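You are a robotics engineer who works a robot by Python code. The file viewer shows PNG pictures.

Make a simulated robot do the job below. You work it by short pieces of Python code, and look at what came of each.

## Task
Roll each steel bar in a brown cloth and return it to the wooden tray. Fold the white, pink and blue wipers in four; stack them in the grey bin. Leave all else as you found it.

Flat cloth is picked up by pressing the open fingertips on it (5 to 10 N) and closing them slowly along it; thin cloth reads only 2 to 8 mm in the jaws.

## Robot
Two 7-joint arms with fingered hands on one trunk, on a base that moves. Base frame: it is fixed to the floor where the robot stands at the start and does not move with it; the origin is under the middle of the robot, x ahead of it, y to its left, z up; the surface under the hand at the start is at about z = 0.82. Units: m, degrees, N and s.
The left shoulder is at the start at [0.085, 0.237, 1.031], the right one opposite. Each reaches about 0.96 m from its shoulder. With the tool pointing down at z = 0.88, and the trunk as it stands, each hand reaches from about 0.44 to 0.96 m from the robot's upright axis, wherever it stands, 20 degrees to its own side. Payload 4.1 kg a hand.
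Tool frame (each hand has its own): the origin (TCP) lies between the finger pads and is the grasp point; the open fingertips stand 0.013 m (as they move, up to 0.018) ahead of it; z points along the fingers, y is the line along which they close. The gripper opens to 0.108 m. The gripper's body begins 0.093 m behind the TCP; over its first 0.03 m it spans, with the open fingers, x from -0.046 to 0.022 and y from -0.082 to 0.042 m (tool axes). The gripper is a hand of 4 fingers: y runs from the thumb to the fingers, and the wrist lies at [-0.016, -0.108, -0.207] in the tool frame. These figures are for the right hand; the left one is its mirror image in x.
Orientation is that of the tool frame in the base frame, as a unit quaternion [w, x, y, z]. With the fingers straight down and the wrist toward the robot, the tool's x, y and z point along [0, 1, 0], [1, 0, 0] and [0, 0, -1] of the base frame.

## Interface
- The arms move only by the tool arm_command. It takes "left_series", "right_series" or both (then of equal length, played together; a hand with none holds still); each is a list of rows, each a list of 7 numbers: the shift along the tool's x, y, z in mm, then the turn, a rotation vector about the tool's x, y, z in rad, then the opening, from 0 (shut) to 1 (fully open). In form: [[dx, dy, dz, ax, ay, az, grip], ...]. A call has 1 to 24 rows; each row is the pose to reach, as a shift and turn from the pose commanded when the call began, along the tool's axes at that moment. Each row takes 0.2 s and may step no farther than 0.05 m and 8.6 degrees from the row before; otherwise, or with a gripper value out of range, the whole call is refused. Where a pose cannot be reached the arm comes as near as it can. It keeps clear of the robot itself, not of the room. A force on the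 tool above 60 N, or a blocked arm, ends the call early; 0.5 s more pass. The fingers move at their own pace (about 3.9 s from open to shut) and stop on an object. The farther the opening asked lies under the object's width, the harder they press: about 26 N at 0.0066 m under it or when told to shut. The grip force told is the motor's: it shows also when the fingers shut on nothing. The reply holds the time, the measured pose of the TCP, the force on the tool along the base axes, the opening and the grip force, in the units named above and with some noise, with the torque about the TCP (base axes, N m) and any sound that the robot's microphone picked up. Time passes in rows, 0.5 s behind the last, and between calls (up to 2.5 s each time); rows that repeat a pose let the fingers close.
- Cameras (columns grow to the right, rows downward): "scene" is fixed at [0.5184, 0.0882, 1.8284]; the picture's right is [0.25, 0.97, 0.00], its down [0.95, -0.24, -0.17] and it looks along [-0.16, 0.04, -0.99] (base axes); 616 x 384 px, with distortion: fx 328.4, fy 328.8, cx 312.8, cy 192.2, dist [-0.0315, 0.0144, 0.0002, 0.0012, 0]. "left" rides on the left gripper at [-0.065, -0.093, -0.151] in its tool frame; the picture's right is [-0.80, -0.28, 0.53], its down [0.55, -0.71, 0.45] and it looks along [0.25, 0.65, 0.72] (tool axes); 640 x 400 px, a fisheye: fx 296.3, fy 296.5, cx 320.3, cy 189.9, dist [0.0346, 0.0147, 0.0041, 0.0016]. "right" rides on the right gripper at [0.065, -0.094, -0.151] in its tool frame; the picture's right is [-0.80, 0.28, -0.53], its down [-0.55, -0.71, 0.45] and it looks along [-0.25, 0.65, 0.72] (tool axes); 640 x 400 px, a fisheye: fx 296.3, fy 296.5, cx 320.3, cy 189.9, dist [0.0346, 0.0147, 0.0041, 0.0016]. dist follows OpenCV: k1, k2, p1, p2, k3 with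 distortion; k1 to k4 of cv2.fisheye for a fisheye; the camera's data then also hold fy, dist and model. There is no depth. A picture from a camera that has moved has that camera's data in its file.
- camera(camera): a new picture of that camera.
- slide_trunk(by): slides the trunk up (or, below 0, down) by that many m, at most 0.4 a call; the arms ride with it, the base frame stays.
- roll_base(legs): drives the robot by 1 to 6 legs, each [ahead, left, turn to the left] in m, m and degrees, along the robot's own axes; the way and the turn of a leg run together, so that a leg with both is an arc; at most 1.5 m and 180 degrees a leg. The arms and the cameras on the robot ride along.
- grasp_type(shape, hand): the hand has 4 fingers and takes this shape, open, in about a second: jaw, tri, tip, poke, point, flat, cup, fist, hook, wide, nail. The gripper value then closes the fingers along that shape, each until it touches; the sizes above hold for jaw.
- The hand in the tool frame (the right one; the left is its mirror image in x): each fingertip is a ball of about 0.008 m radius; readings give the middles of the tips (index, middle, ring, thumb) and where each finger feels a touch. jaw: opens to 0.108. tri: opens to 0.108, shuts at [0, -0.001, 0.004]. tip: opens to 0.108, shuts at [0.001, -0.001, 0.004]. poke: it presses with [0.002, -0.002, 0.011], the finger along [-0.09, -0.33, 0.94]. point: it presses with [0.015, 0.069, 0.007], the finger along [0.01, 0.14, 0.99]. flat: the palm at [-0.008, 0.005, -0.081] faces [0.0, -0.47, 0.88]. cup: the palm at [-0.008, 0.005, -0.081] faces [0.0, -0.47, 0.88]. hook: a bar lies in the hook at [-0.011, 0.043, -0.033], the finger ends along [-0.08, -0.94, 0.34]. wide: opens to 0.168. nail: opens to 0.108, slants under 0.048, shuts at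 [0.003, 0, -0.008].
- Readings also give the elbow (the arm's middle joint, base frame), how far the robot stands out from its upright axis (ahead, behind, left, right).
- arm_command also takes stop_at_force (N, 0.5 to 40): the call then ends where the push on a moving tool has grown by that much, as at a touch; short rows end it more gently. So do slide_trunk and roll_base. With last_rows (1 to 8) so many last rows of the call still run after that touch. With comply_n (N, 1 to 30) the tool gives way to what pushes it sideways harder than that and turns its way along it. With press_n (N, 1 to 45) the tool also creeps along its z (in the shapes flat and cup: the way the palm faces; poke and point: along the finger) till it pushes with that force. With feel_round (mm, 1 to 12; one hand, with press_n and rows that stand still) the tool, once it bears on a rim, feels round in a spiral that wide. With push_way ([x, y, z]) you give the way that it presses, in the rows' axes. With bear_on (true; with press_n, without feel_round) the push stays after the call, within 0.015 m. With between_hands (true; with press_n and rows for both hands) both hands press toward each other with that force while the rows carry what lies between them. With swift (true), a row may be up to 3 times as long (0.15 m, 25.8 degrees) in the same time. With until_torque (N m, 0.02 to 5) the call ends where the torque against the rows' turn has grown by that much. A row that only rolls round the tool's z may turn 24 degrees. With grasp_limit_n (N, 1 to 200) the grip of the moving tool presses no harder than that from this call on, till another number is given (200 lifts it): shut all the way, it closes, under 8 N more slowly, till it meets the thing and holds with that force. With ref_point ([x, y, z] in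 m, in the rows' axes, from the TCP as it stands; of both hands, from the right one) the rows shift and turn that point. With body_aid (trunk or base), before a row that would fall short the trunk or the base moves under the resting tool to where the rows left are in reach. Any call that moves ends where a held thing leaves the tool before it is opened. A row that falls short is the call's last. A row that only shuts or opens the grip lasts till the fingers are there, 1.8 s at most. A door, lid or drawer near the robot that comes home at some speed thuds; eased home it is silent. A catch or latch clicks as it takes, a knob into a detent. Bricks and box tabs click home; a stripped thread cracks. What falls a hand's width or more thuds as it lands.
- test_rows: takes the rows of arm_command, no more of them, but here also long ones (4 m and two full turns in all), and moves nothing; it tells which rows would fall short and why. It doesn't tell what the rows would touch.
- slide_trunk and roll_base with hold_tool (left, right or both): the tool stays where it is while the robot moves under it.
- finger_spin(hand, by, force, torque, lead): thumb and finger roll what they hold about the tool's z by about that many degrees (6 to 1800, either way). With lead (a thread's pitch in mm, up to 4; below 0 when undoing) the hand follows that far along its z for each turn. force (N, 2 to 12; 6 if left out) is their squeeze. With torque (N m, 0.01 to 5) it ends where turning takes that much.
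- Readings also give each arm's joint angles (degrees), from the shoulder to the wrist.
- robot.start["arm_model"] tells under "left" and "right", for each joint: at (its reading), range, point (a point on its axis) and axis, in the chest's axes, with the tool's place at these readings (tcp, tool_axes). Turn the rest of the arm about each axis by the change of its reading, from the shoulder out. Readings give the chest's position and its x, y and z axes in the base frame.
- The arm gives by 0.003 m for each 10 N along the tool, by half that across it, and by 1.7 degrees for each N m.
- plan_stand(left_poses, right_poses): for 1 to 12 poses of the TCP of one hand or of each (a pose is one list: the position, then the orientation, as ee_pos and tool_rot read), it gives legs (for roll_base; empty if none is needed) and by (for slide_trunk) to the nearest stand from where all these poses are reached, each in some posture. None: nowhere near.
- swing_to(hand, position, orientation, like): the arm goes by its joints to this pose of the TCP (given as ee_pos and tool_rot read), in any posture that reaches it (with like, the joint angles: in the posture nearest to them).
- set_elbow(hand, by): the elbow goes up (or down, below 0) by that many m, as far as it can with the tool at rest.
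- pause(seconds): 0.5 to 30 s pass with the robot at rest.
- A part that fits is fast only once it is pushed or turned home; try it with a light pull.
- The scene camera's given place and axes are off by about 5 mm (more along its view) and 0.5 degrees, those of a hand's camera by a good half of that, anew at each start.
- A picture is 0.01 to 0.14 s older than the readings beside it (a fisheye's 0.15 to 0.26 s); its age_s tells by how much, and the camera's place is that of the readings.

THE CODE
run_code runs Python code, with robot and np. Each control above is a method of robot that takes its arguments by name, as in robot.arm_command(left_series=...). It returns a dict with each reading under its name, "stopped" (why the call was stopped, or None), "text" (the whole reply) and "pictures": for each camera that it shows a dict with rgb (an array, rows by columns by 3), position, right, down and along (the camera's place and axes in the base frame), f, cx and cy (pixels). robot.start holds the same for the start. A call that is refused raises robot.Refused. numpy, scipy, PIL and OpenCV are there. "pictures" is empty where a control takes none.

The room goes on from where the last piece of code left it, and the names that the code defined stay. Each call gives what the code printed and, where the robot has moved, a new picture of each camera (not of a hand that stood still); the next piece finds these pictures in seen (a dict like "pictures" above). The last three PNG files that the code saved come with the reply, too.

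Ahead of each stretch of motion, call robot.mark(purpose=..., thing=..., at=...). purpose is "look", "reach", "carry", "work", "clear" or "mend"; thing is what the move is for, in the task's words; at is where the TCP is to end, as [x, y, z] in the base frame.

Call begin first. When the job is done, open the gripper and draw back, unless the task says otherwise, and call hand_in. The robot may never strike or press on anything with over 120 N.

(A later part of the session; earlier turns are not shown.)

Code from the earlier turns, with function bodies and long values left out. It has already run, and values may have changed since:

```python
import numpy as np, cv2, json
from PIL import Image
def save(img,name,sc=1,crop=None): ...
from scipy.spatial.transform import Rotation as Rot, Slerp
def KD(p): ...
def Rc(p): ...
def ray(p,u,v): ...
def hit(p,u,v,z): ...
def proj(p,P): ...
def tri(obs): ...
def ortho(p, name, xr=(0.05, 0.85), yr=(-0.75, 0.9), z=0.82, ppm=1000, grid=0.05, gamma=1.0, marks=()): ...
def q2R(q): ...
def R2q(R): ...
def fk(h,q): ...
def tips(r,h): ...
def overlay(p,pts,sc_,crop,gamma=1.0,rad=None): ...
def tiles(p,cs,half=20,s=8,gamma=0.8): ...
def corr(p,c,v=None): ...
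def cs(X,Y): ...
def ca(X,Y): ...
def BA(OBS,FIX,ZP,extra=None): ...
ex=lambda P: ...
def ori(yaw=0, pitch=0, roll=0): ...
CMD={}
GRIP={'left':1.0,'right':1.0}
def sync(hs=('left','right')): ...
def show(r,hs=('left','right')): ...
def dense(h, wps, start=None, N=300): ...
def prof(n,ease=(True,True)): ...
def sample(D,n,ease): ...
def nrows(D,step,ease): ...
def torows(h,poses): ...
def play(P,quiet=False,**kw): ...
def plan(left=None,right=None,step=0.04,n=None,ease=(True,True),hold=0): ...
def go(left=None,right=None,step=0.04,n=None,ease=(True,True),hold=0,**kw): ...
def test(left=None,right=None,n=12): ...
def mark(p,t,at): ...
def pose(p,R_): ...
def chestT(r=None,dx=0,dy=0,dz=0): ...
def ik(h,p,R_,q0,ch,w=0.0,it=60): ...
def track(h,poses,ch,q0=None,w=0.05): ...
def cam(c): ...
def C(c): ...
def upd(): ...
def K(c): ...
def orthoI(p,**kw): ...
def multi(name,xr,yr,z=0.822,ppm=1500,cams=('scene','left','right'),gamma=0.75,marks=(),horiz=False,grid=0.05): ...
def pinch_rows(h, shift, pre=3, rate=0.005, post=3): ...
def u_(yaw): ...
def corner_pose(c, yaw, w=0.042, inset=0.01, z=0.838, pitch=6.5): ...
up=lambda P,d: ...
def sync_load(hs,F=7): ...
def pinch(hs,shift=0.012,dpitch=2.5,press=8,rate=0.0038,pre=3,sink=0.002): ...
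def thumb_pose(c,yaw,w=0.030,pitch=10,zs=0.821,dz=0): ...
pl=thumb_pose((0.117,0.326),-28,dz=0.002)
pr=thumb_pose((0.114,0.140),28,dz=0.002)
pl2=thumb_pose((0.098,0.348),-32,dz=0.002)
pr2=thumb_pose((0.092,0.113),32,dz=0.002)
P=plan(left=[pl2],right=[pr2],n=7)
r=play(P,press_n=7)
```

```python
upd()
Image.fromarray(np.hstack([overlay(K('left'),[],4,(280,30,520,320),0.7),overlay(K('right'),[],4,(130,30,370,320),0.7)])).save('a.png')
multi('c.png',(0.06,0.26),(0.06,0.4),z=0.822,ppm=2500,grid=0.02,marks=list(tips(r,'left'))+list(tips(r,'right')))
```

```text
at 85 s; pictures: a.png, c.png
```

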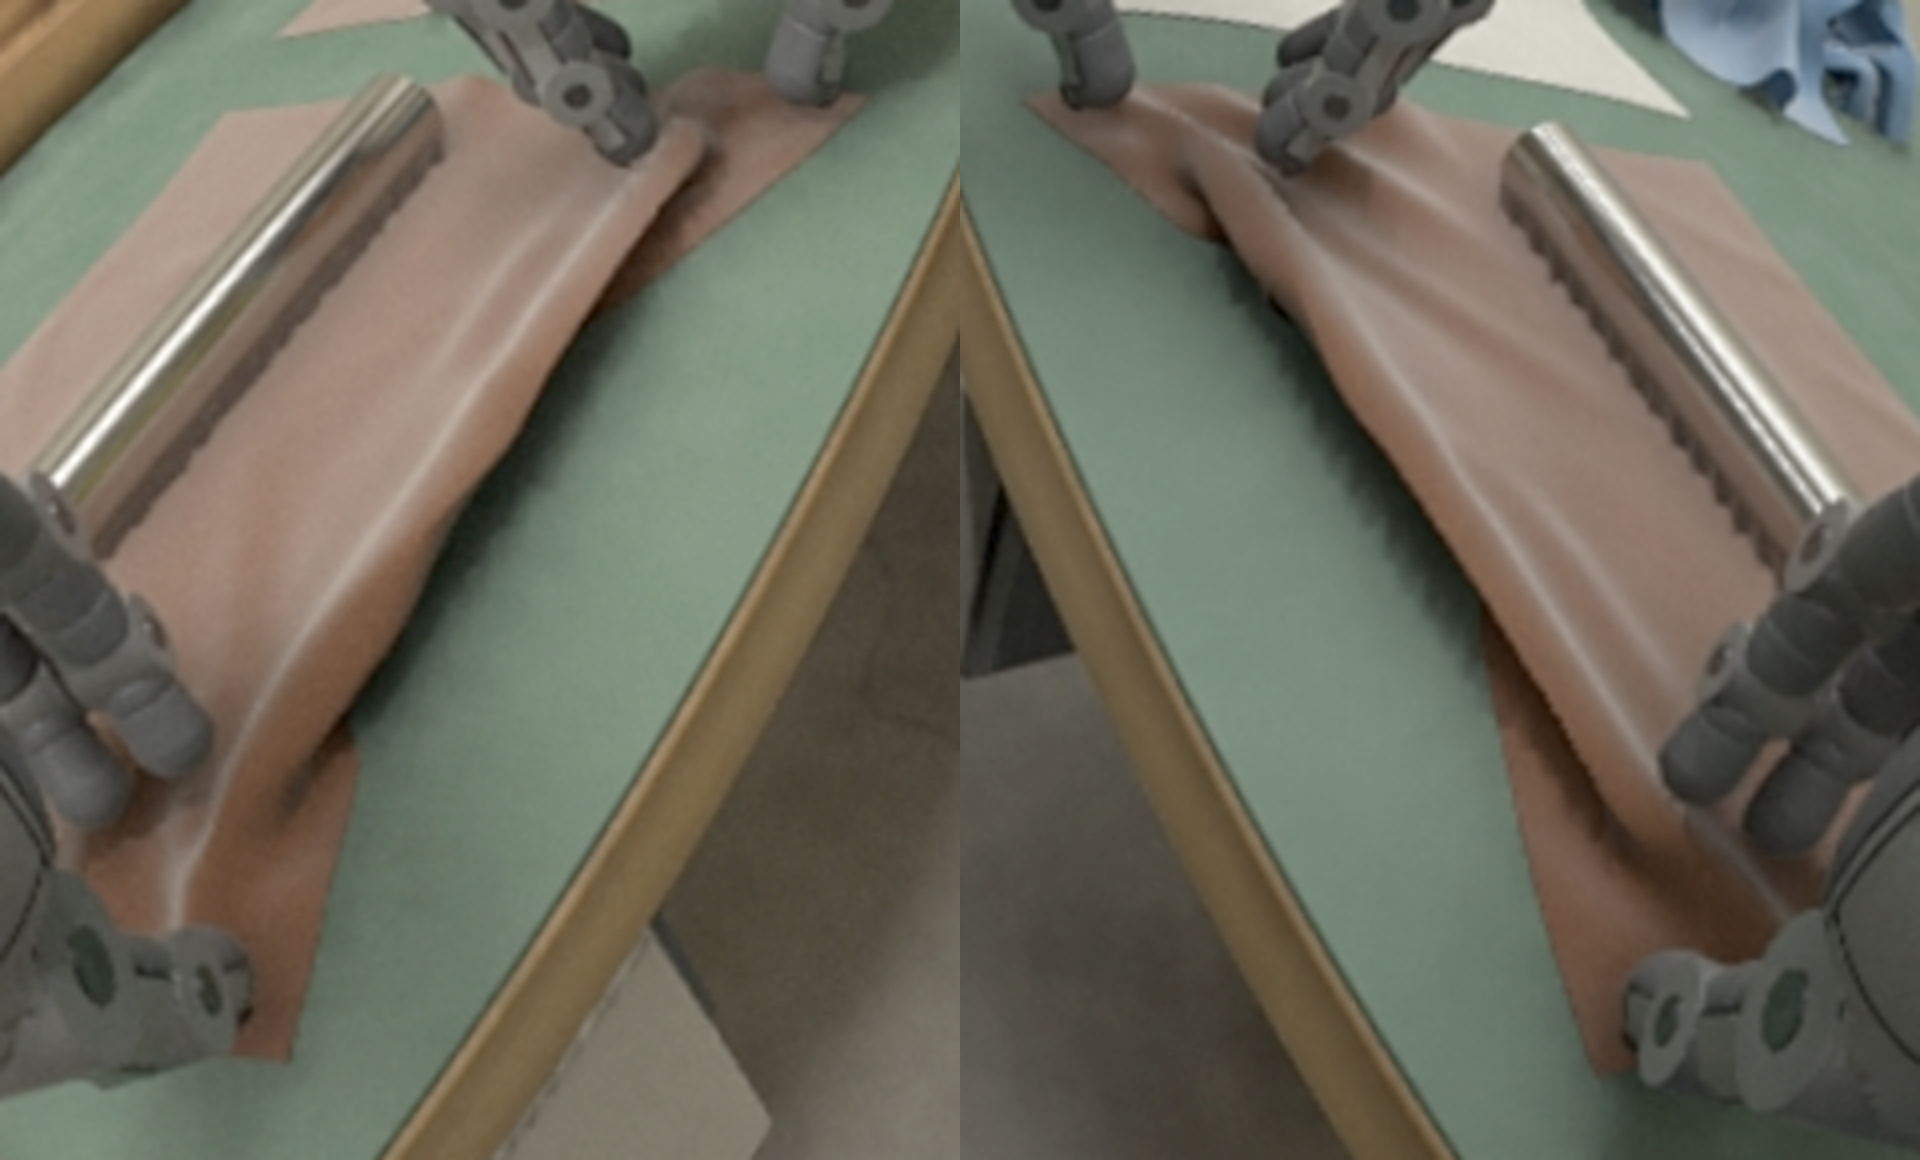

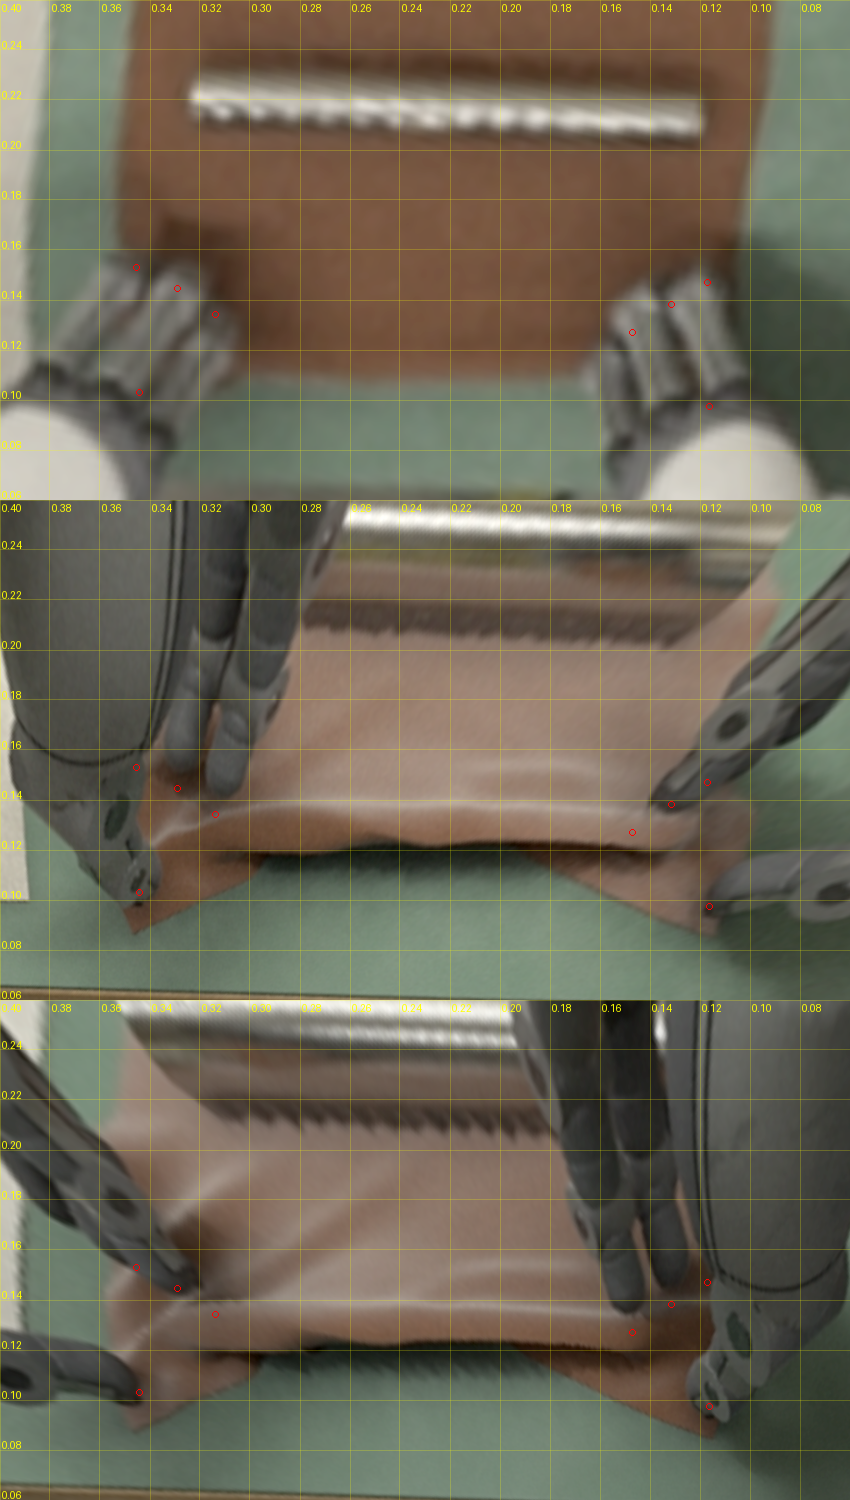

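```python
r=go(left=[(CMD['left'][0]+[-0.002,0.008,0],)],right=[(CMD['right'][0]+[-0.002,-0.018,0],)],n=5,press_n=7); sync_load(('left','right'),6)
```

```text
t 87.0 stopped: None | base [-0.4643, 0.0669, -0.4] chest z 1.0236
  left [0.1162, 0.3405, 0.8386] yaw/pitch/roll [-32.   10.4  -0.2] F [-0.4, -3.3, 8.8] T [-0.17, 0.02, 0.13] w 0.031 gf 0.0 elb [-0.246, 0.667, 0.993] q [34.8, 80.6, -36.4, 133.5, 58.2, -50.0, 36.6]
  right [0.1094, 0.1096, 0.8386] yaw/pitch/roll [31.2 10.3  0.4] F [-1.8, 5.2, 8.5] T [0.01, 0.36, 0.0] w 0.0325 gf 0.0 elb [-0.02, -0.313, 1.049] q [82.4, 42.9, -68.0, 111.9, -128.2, 65.7, -118.6]
  * left_touch [None, None, None, [-0.0021, -0.0298, 0.0123]]
  * right_touch [None, None, None, [0.0016, -0.0298, 0.0128]]
  * left joints allow a turn about the tool's z of [210.0, -120.0]
  * right joints allow a turn about the tool's z of [310.0, -30.0]
at 87 s; pictures: scene, right, left
```

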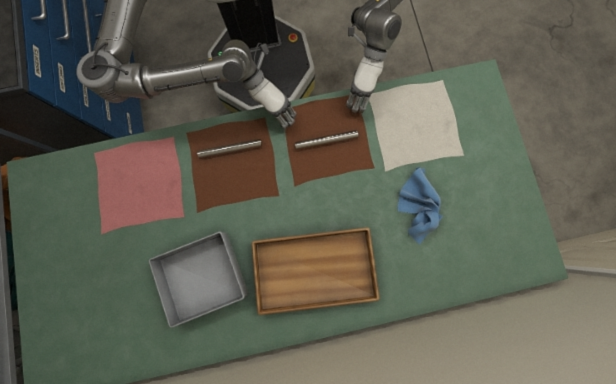

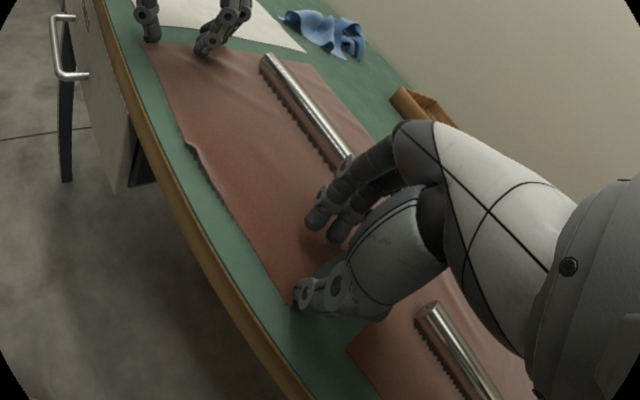

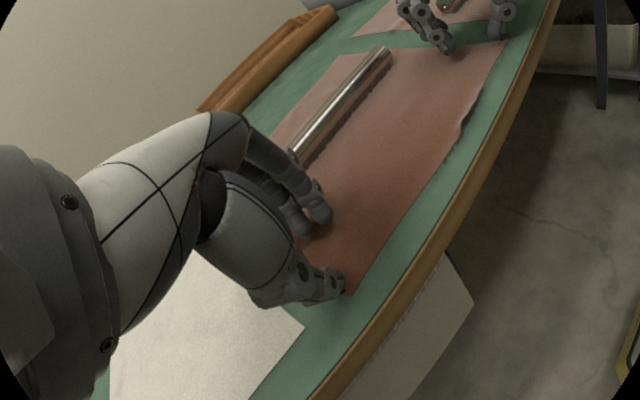

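```python
upd()
def contact(r,h):
    return np.array(r[h+'_ee_pos'])+q2R(r[h+'_tool_rot'])@np.array(r[h+'_touch'][3])
print(contact(r,'left'),contact(r,'right'))
multi('c.png',(0.05,0.2),(0.06,0.4),z=0.821,ppm=3500,grid=0.02,cams=('left','right'),marks=[contact(r,'left'),contact(r,'right')]+list(tips(r,'left')[:3])+list(tips(r,'right')[:3]))
```

```text
[0.09206671 0.35302004 0.82114799] [0.08539527 0.0970554  0.82068783]
at 87 s; pictures: c.png
```

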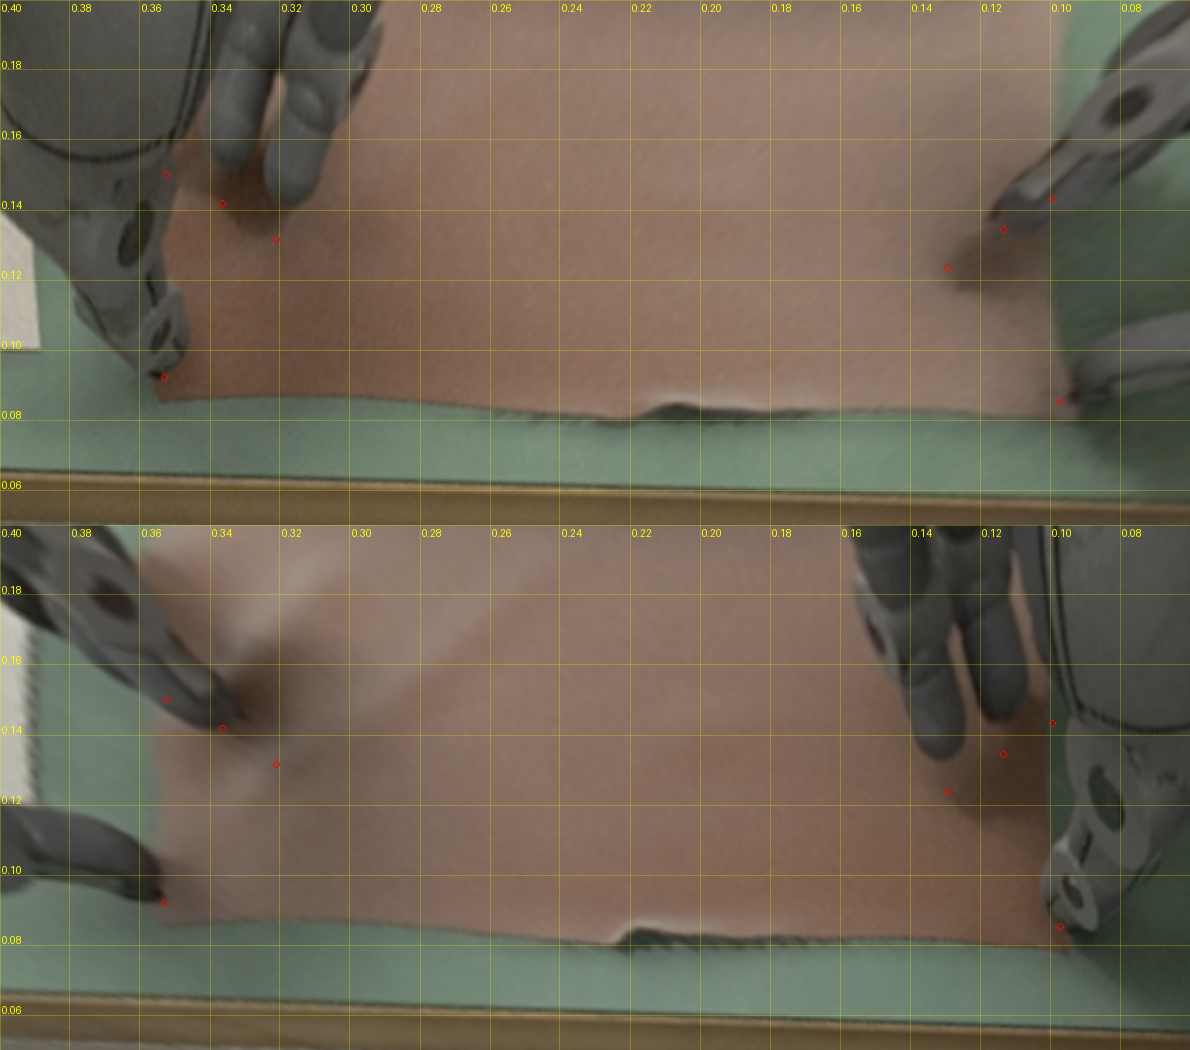

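```python
def pinch(hs,shift=0.012,dpitch=2.5,press=8,rate=0.0038,pre=3,sink=0.002,lim=14):
    P={}
    w0=max(GRIP[h] for h in hs)*0.108; n=int(np.ceil((w0-0.0145)/rate))
    for h in hs:
        p,R_=CMD[h]; g0=GRIP[h]; u=R_[:,1]*[1,1,0]; u/=np.linalg.norm(u); ax=np.cross(u,[0,0,1.])
        ws=list(np.linspace(g0*0.108,0.0145,n+1)[1:])+[0,0,0]
        rows=[(p,R_,g0)]*pre
        for i,w in enumerate(ws):
            s=(i+1)/len(ws); rows.append((p+u*shift*s-[0,0,sink*s],Rot.from_rotvec(ax*np.radians(dpitch*s)).as_matrix()@R_,w/0.108))
        P[h]=rows+[rows[-1]]*2
    r=play(P,press_n=press,grasp_limit_n=lim); sync_load(hs,press-1)
    for h in hs: print(h,r[h+'_fingertips'])
    return r
mark('work','brown cloth corners',CMD['right'][0]+u_(31)*0.012)
r=pinch(('left','right'),pre=0,dpitch=-1.5,sink=0.006,shift=0.013)
```

```text
t 89.5 stopped: None | base [-0.4642, 0.0669, -0.4] chest z 1.0237
  left [0.1272, 0.3352, 0.8304] yaw/pitch/roll [-32.   9.  -0.] F [-0.3, 1.8, 8.3] T [-0.34, 0.14, -0.02] w 0.0077 gf 14.5 elb [-0.23, 0.659, 0.982] q [37.2, 77.8, -38.3, 131.3, 58.4, -52.3, 35.4]
  right [0.1211, 0.1152, 0.8306] yaw/pitch/roll [31.9  9.2  0.1] F [-1.4, -1.4, 8.7] T [0.37, 0.19, 0.07] w 0.0073 gf 14.0 elb [-0.017, -0.304, 1.046] q [82.4, 41.5, -68.8, 108.2, -127.0, 64.1, -121.3]
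  * left_mean force [-0.89, 1.86, 9.69]
  * right_mean force [-2.41, -1.33, 9.76]
  * left joints allow a turn about the tool's z of [210.0, -120.0]
  * right joints allow a turn about the tool's z of [320.0, -30.0]
left [[-0.0072, 0.0081, 0.0027], [0.0096, 0.0076, 0.0033], [0.0284, 0.0071, 0.0009], [-0.0021, -0.0019, -0.0016]]
right [[0.0075, 0.0065, 0.0027], [-0.0106, 0.007, 0.0023], [-0.0277, 0.0054, 0.0001], [0.0019, -0.0022, -0.0001]]
at 90 s; pictures: scene, right, left
```

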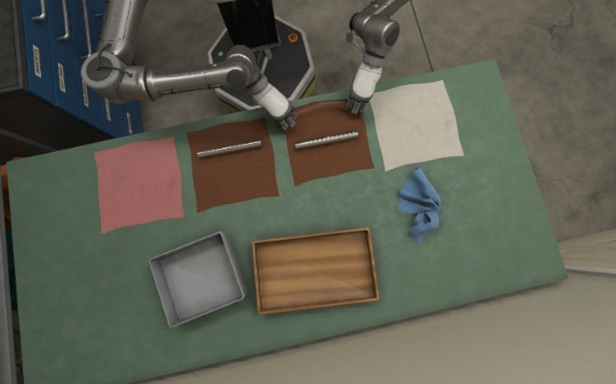

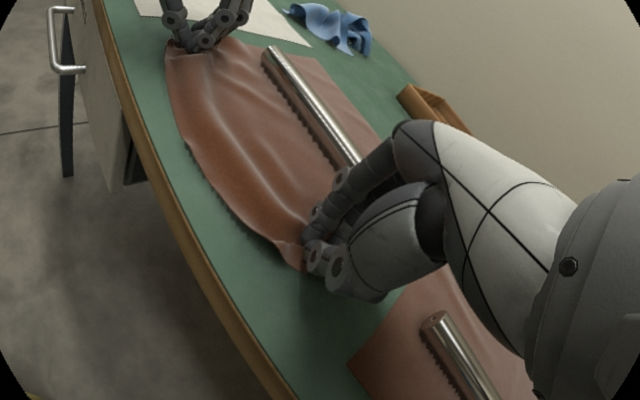

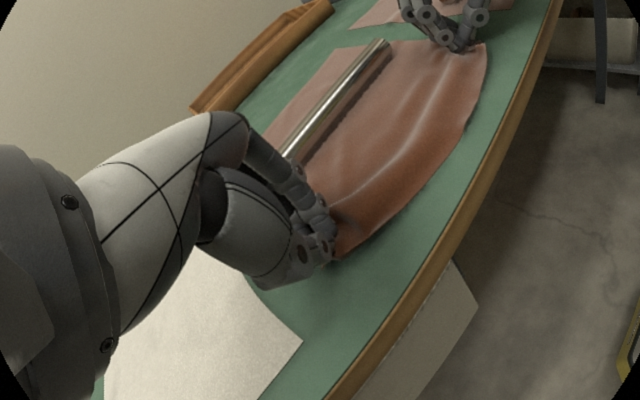

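```python
mark('work','brown cloth edge over the bar',(0.178,0.333,0.886))
r=go(left=[((0.145,0.334,0.862),ori(-32,6)),((0.180,0.333,0.888),ori(-32,0))],right=[((0.138,0.114,0.862),ori(32,6)),((0.171,0.113,0.888),ori(32,0))],step=0.014)
print(r['left_fingertips'],r['right_fingertips'])
```

```text
t 90.8 stopped: stopped in row 4 (right hand): the held thing left the tool; the commanded pose is now the measured one | base [-0.4643, 0.0669, -0.4] chest z 1.0236
  left [0.1464, 0.3337, 0.8606] yaw/pitch/roll [-32.2   5.7  -0.3] F [0.5, 1.3, -1.0] T [-0.37, -0.07, -0.17] w 0.0043 gf 14.2 elb [-0.203, 0.649, 1.0] q [45.7, 76.7, -39.2, 127.7, 67.3, -58.5, 32.3]
  right [0.1395, 0.1135, 0.86] yaw/pitch/roll [31.9  5.2 -0.2] F [0.0, 1.2, -0.3] T [-0.07, 0.2, -0.01] w 0.0 gf 6.8 elb [-0.015, -0.296, 1.069] q [86.0, 41.4, -68.1, 101.9, -117.8, 65.0, -128.5]
  * left joints allow a turn about the tool's z of [200.0, -130.0]
  * right joints allow a turn about the tool's z of [350.0, -20.0]
  * stopped in row 4 (right hand) the held thing left the tool; the commanded pose is now the measured one
[[-0.0093, 0.0074, 0.0034], [0.0099, 0.0056, 0.0017], [0.0291, 0.005, 0.0016], [-0.0032, -0.001, -0.0004]] [[0.0089, 0.0049, 0.0045], [-0.0107, 0.0036, 0.0042], [-0.0272, 0.0, 0.0004], [0.0012, -0.0067, 0.0027]]
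at 91 s; pictures: scene, right, left
```

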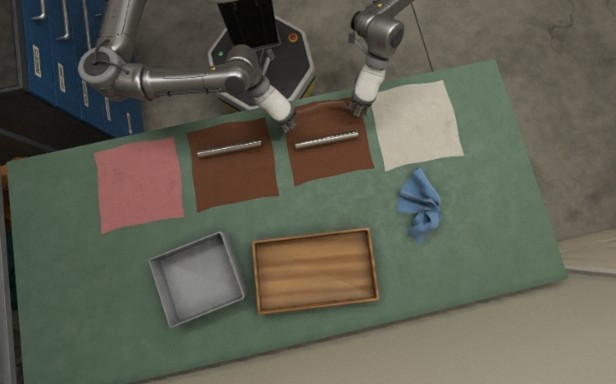

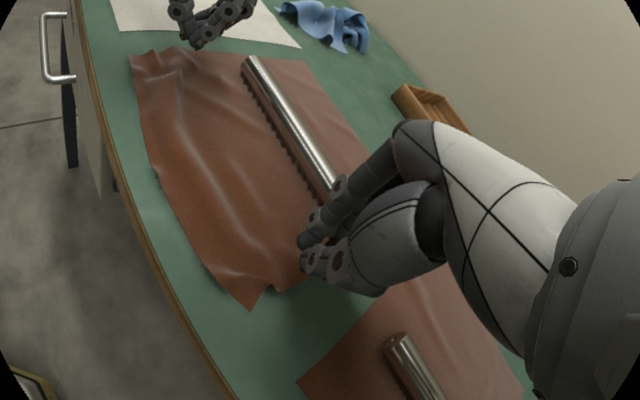

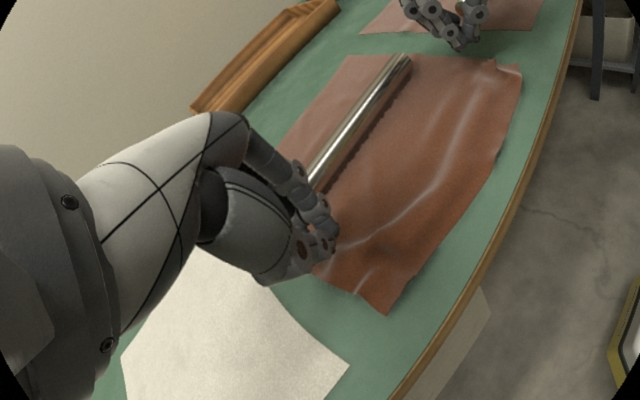

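```python
upd()
Image.fromarray(np.hstack([overlay(K('left'),[],4,(290,20,540,330),0.7),overlay(K('right'),[],4,(110,10,360,320),0.7)])).save('a.png')
multi('c.png',(0.05,0.25),(0.06,0.4),z=0.821,ppm=2500,grid=0.02)
```

```text
at 91 s; pictures: a.png, c.png
```

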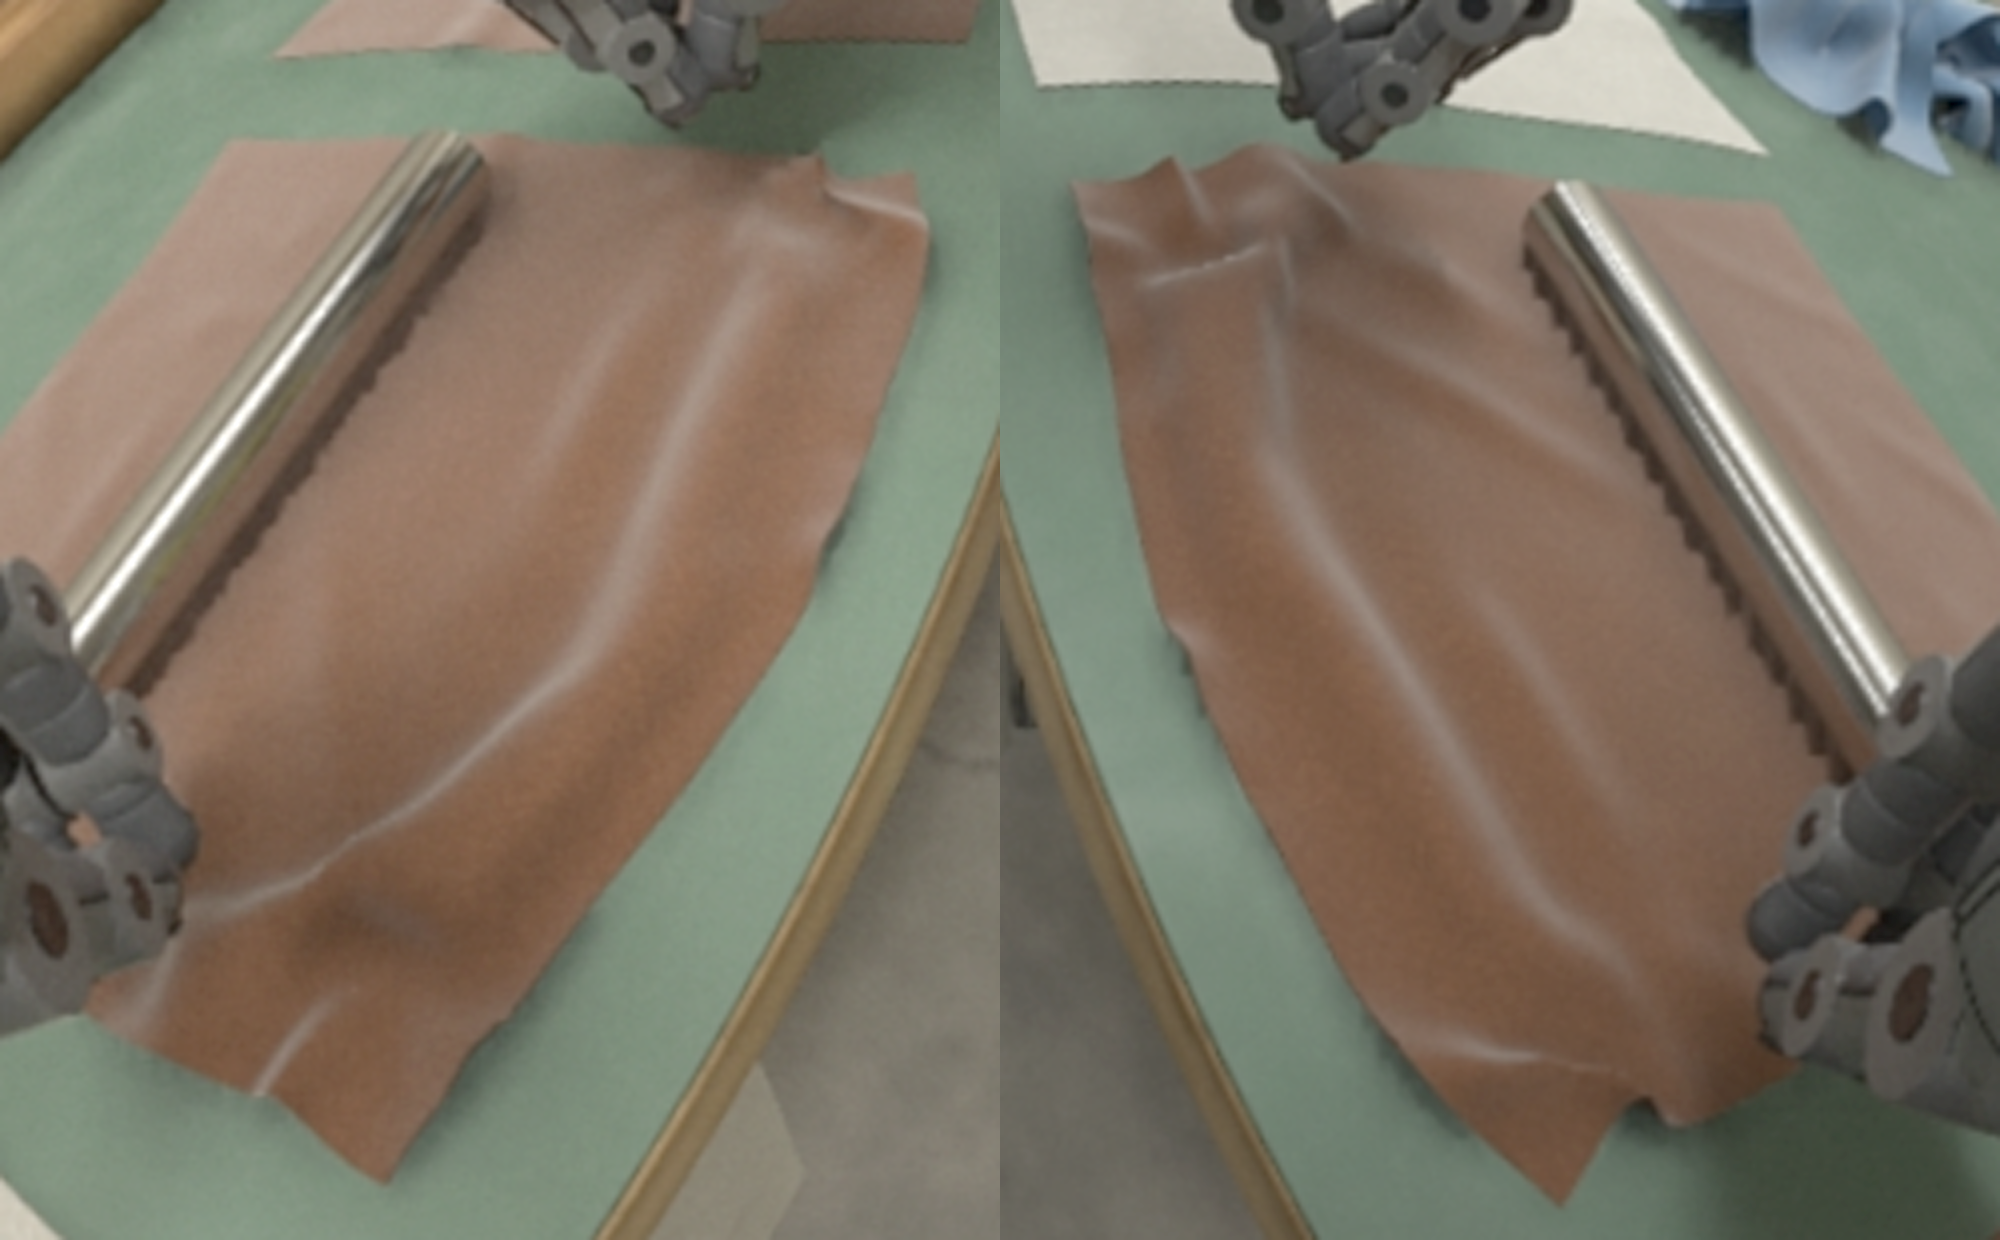

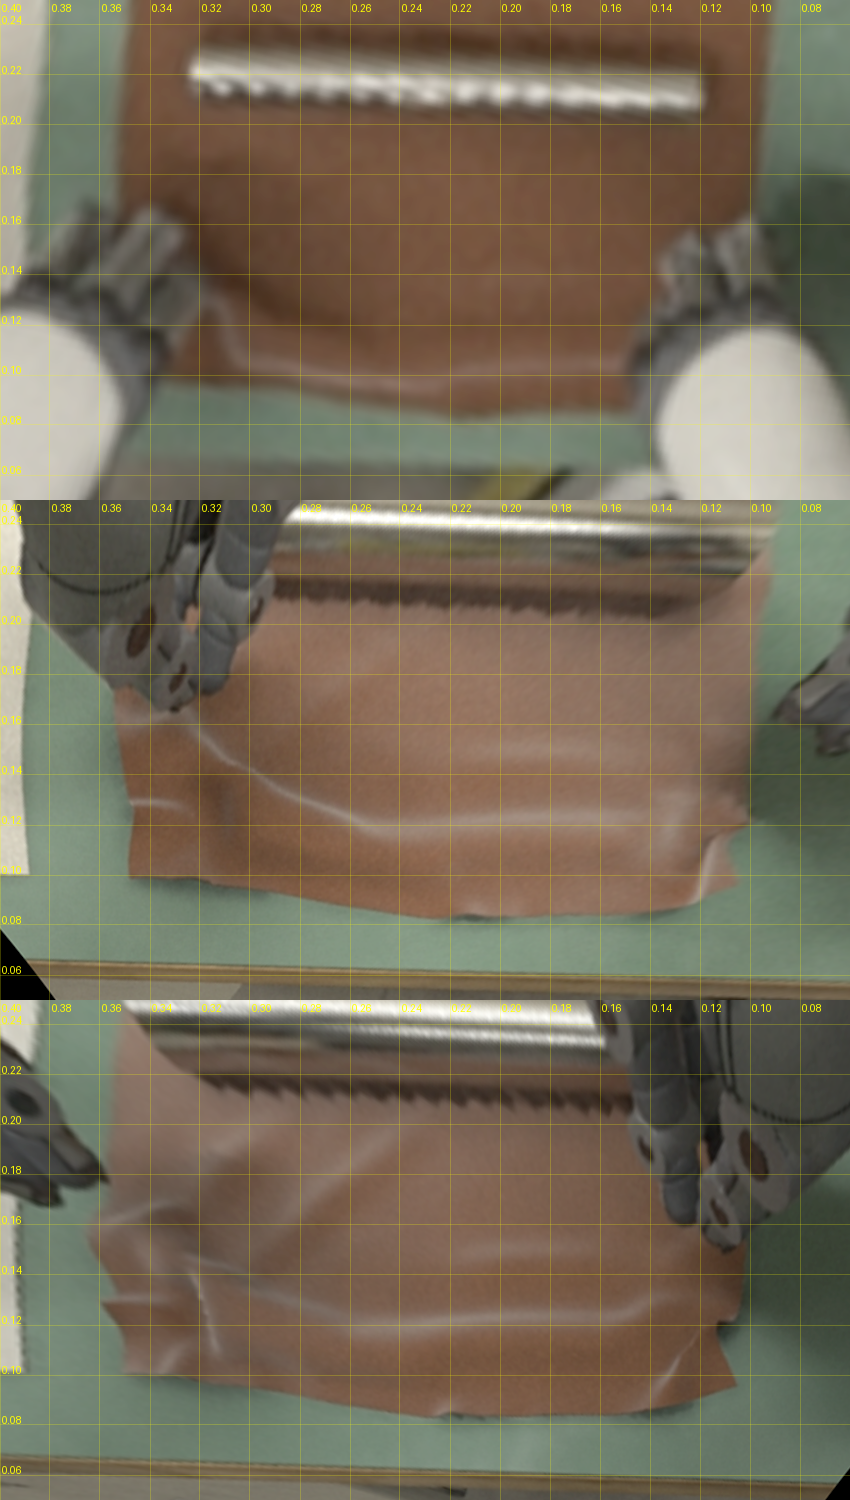

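```python
sync()
pl=thumb_pose((0.107,0.328),-12,w=0.046,pitch=4.5,dz=0.002); pr=thumb_pose((0.096,0.129),12,w=0.046,pitch=4.5,dz=0.002)
t=test(left=[up(pl,0.02),pl],right=[up(pr,0.02),pr])
mark('mend','brown cloth corners',pr[0])
r=go(left=[up(pl,0.018)],right=[up(pr,0.018)],n=6,hold=2,quiet=True,grasp_limit_n=200)
r=go(left=[pl],right=[pr],n=3)
mark('work','brown cloth corners',pr[0]+u_(12)*0.016)
r=pinch(('left','right'),pre=4,dpitch=5,sink=0.001,shift=0.016,lim=200)
```

```text
every row is in reach
left fingertips at the last pose, as now bent (base frame): [[0.145, 0.311, 0.835], [0.147, 0.33, 0.837], [0.148, 0.348, 0.838], [0.136, 0.319, 0.838]]
right fingertips at the last pose, as now bent (base frame): [[0.131, 0.146, 0.834], [0.133, 0.127, 0.835], [0.137, 0.11, 0.839], [0.121, 0.137, 0.835]]
t 94.2 stopped: None | base [-0.4643, 0.0669, -0.4] chest z 1.0236
  left [0.1384, 0.321, 0.8383] yaw/pitch/roll [-12.1   4.3   0. ] F [1.7, 2.0, 1.0] T [-0.35, 0.37, 0.06] w 0.046 gf 0.2 elb [-0.18, 0.632, 0.967] q [45.3, 70.5, -43.2, 132.9, 48.1, -74.2, 59.4]
  right [0.1278, 0.1362, 0.8389] yaw/pitch/roll [12.3  4.6 -0. ] F [-0.8, 0.5, -0.2] T [-0.13, -0.05, -0.09] w 0.046 gf 0.1 elb [0.002, -0.239, 1.069] q [88.8, 33.0, -70.6, 102.1, -126.4, 80.6, -103.3]
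  * left joints allow a turn about the tool's z of [230.0, -100.0]
  * right joints allow a turn about the tool's z of [300.0, -50.0]
t 98.3 stopped: None | base [-0.4642, 0.0669, -0.4] chest z 1.0237
  left [0.1548, 0.3169, 0.8303] yaw/pitch/roll [-12.1   9.9   0.1] F [0.1, -1.4, 10.3] T [-0.22, 0.06, -0.02] w 0.007 gf 26.3 elb [-0.184, 0.629, 0.945] q [41.8, 68.3, -43.4, 131.5, 39.1, -70.1, 60.1]
  right [0.1436, 0.1398, 0.8303] yaw/pitch/roll [12.  10.1  0.3] F [-1.2, 1.3, 9.0] T [0.26, -0.07, -0.19] w 0.008 gf 26.1 elb [0.002, -0.238, 1.061] q [87.9, 32.5, -72.2, 103.0, -133.6, 78.9, -100.1]
  * left_mean force [0.3, 0.55, 8.83]
  * right_mean force [-1.54, -0.3, 8.63]
  * left joints allow a turn about the tool's z of [230.0, -100.0]
  * right joints allow a turn about the tool's z of [300.0, -50.0]
left [[-0.0092, 0.0102, 0.0042], [0.0105, 0.0075, 0.0023], [0.0271, 0.0065, 0.0016], [-0.0024, 0.0002, -0.0001]]
right [[0.0091, 0.0109, 0.0023], [-0.0102, 0.0082, 0.0022], [-0.0276, 0.0067, 0.0003], [0.0029, -0.001, -0.002]]
at 99 s; pictures: scene, right, left
```

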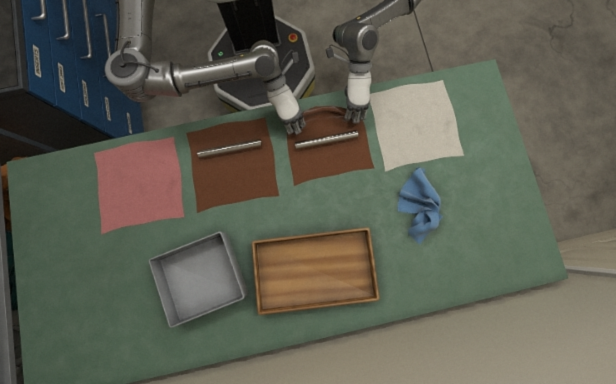

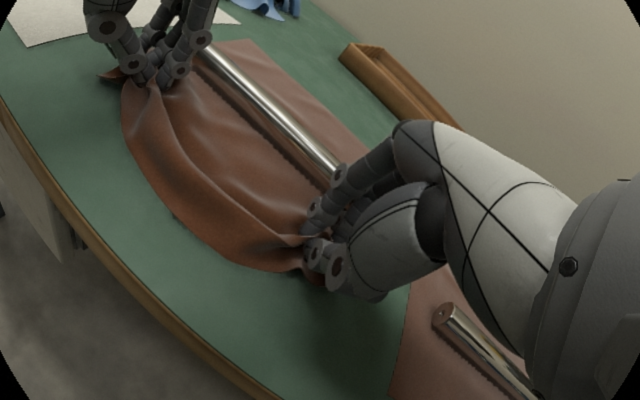

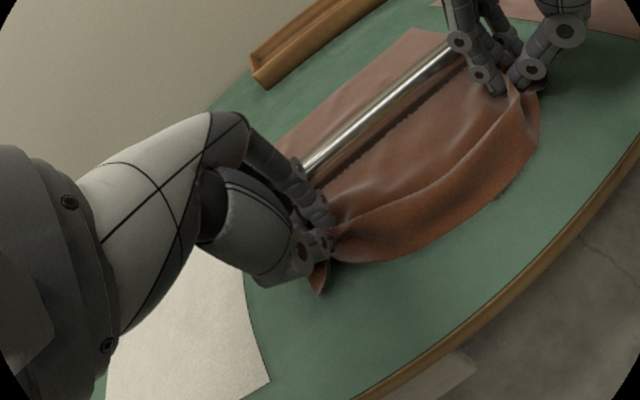

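```python
mark('work','brown cloth edge over the bar',(0.214,0.32,0.878))
r=go(left=[((0.174,0.319,0.864),ori(-12,5)),((0.214,0.321,0.879),ori(-12,-5))],right=[((0.165,0.137,0.864),ori(12,5)),((0.206,0.133,0.879),ori(12,-5))],step=0.013)
print(r['left_fingertips'],r['right_fingertips'])
```

```text
t 102.0 stopped: None | base [-0.4642, 0.0669, -0.4] chest z 1.0236
  left [0.2148, 0.321, 0.8753] yaw/pitch/roll [-12.1  -5.8  -0.2] F [1.4, 0.3, -0.3] T [-0.36, 0.22, -0.06] w 0.003 gf 26.3 elb [-0.109, 0.583, 0.996] q [60.7, 62.5, -45.4, 112.3, 64.9, -81.6, 47.1]
  right [0.2075, 0.1328, 0.8761] yaw/pitch/roll [12.2 -5.7 -0.2] F [-5.8, -7.9, 3.5] T [0.33, -0.15, 0.06] w 0.0028 gf 26.3 elb [0.005, -0.213, 1.084] q [91.7, 29.8, -68.0, 76.6, -111.3, 77.6, -126.1]
  * left joints allow a turn about the tool's z of [130.0, -50.0]
  * right joints allow a turn about the tool's z of [100.0, -30.0]
[[-0.0056, 0.0114, 0.0055], [0.0097, 0.0088, 0.0025], [0.0273, 0.0042, 0.0012], [-0.0032, 0.0003, -0.0008]] [[0.0107, 0.0091, 0.0049], [-0.0102, 0.0073, 0.0034], [-0.0266, 0.0041, -0.0001], [0.0033, 0.0011, -0.0006]]
at 102 s; pictures: scene, right, left
```

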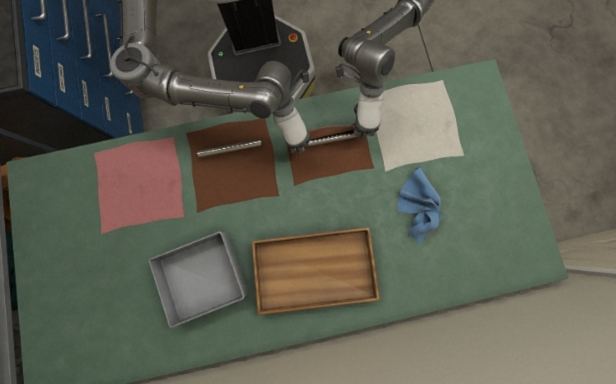

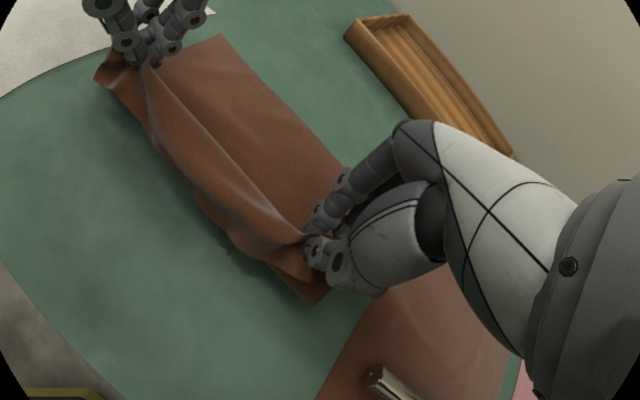

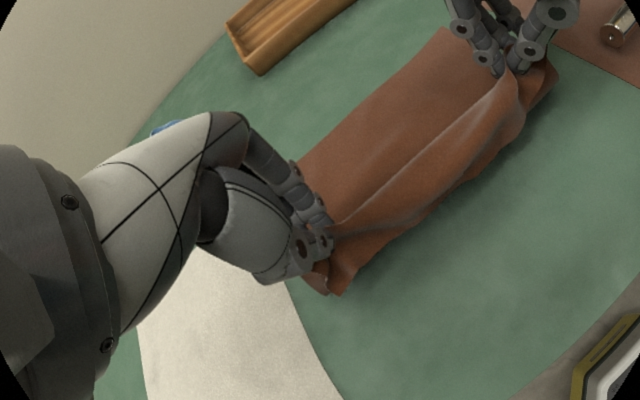

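```python
sync()
mark('work','brown cloth edge over the bar',(0.285,0.323,0.843))
r=go(left=[((0.252,0.323,0.866),ori(-12,-12)),((0.284,0.324,0.846),ori(-12,-18))],right=[((0.244,0.129,0.866),ori(11,-12)),((0.276,0.126,0.846),ori(10,-18))],step=0.014)
print(r['left_fingertips'],r['right_fingertips'])
```

```text
t 105.4 stopped: None | base [-0.4643, 0.0669, -0.4] chest z 1.0236
  left [0.2842, 0.3232, 0.8463] yaw/pitch/roll [-12.1 -18.    0.2] F [0.4, -4.3, 0.1] T [-0.53, 0.09, 0.04] w 0.003 gf 26.4 elb [-0.047, 0.51, 1.001] q [69.8, 50.4, -51.1, 84.8, 71.2, -86.7, 33.1]
  right [0.2759, 0.128, 0.8468] yaw/pitch/roll [ 10.1 -17.9   0.2] F [-1.1, 5.1, -1.5] T [0.27, -0.27, -0.03] w 0.0 gf 26.3 elb [0.009, -0.141, 1.062] q [91.7, 18.4, -66.9, 43.1, -103.1, 78.8, -147.9]
  * left joints allow a turn about the tool's z of [70.0, -40.0]
  * right joints allow a turn about the tool's z of [40.0, -20.0]
[[-0.0056, 0.0114, 0.0055], [0.0097, 0.0088, 0.0025], [0.0273, 0.0042, 0.0012], [-0.0032, 0.0003, -0.0008]] [[0.0116, 0.009, 0.0048], [-0.0097, 0.0078, 0.0055], [-0.0272, 0.0006, -0.0004], [0.0031, 0.0008, 0.0012]]
at 106 s; pictures: scene, right, left
```

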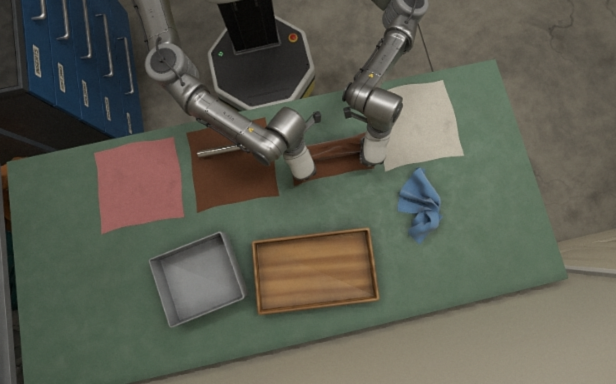

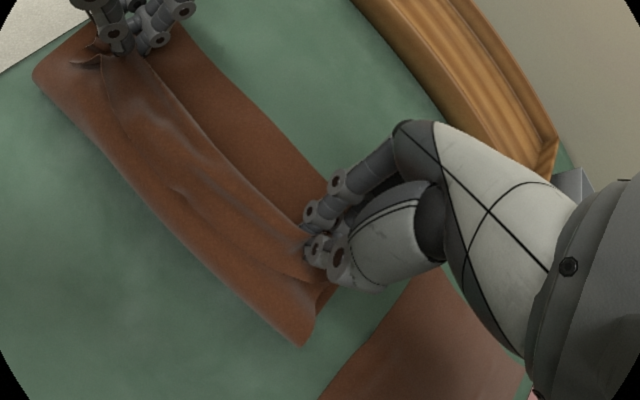

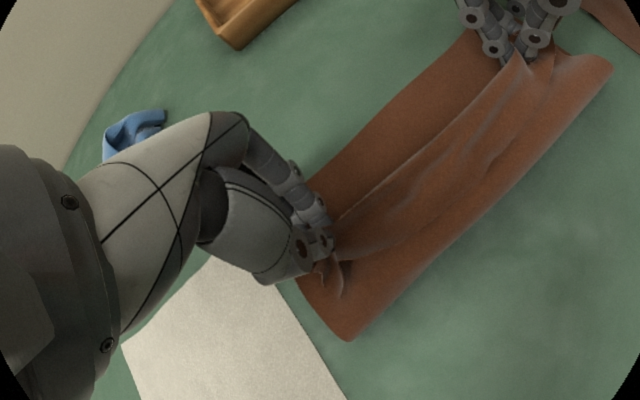

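```python
sync()
mark('clear','brown cloth',(0.315,0.32,0.875))
r=go(left=[((0.292,0.321,0.843),ori(-12,-14),0.12),((0.308,0.321,0.841),ori(-10,-6),0.30)],right=[((0.284,0.130,0.843),ori(10,-14),0.12),((0.300,0.130,0.841),ori(8,-6),0.30)],n=7,ease=(True,False),quiet=True)
r=go(left=[((0.325,0.321,0.848),ori(-8,-2),0.32),((0.325,0.321,0.885),ori(-6,4),0.32)],right=[((0.317,0.130,0.848),ori(6,-2),0.32),((0.315,0.10,0.885),ori(4,4),0.32)],n=6)
```

```text
t 110.3 stopped: None | base [-0.4642, 0.0669, -0.4] chest z 1.0242
  left [0.3243, 0.3234, 0.8852] yaw/pitch/roll [-5.8  4.3 -0.2] F [0.7, 0.6, 0.6] T [-0.07, 0.2, -0.2] w 0.0336 gf 0.1 elb [-0.071, 0.54, 0.987] q [64.6, 54.4, -48.4, 95.0, 53.3, -73.0, 45.9]
  right [0.3144, 0.0976, 0.8846] yaw/pitch/roll [ 3.8  4.1 -0.4] F [0.9, 0.6, -0.7] T [0.01, 0.33, -0.15] w 0.034 gf 0.0 elb [0.005, -0.205, 1.092] q [93.4, 29.0, -71.8, 63.4, -117.5, 68.4, -126.2]
  * left joints allow a turn about the tool's z of [90.0, -60.0]
  * right joints allow a turn about the tool's z of [70.0, -30.0]
at 110 s; pictures: scene, right, left
```

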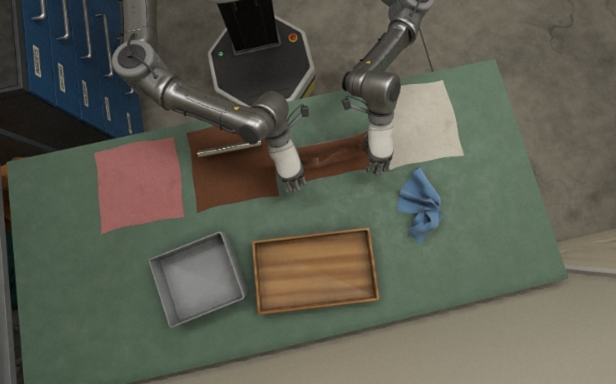

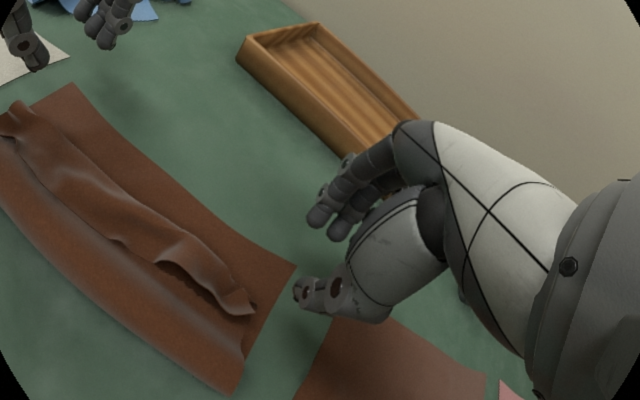

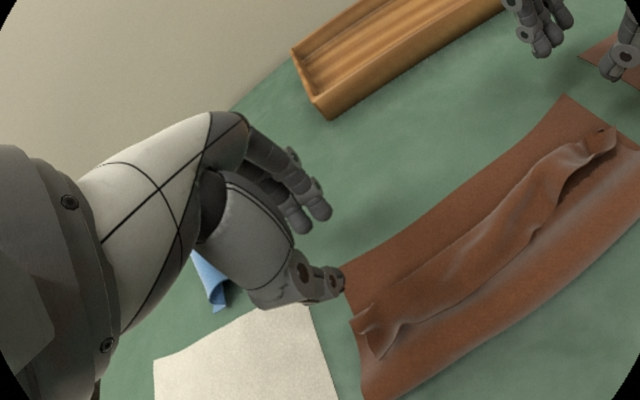

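```python
upd()
multi('c.png',(0.18,0.38),(0.04,0.4),z=0.83,ppm=2500,grid=0.02)
Image.fromarray(np.hstack([overlay(K('left'),[],3,(330,80,640,400),0.7),overlay(K('right'),[],3,(0,80,310,400),0.7)])).save('a.png')
print('flat poses, left:'); 
for dz in(0,0.12):
    track('left',[((0.22,0.22,0.85),ori(-2,20)),((0.09,0.22,0.84),ori(-2,20)),((0.33,0.22,0.84),ori(-2,20))],chestT(dz=dz))
```

```text
flat poses, left:
  left [0.22 0.22 0.85] err 0.0000 [ 58.  54. -61. 124.  21. -81.  80.] elb [-0.08  0.55  0.94] wr [0.05 0.24 1.01]
  left [0.09 0.22 0.84] err 0.0196 [ 55.  59. -68. 144.  14. -95.  91.] elb [-0.11  0.58  0.94] wr [-0.07  0.24  0.99]
  left [0.33 0.22 0.84] err 0.0000 [ 66.  49. -67. 101.  25. -66.  76.] elb [-0.05  0.51  0.96] wr [0.16 0.24 1.  ]
  left [0.22 0.22 0.85] err 0.0000 [ 44.  47. -61. 115.   5. -73.  78.] elb [-0.12  0.53  0.97] wr [0.05 0.24 1.01]
  left [0.09 0.22 0.84] err 0.0000 [ 30.  47. -61. 135.  -7. -87.  77.] elb [-0.18  0.55  0.91] wr [-0.08  0.24  1.  ]
  left [0.33 0.22 0.84] err 0.0000 [ 48.  38. -55.  92.   9. -61.  68.] elb [-0.08  0.48  0.96] wr [0.16 0.24 1.  ]
at 110 s; pictures: c.png, a.png
```

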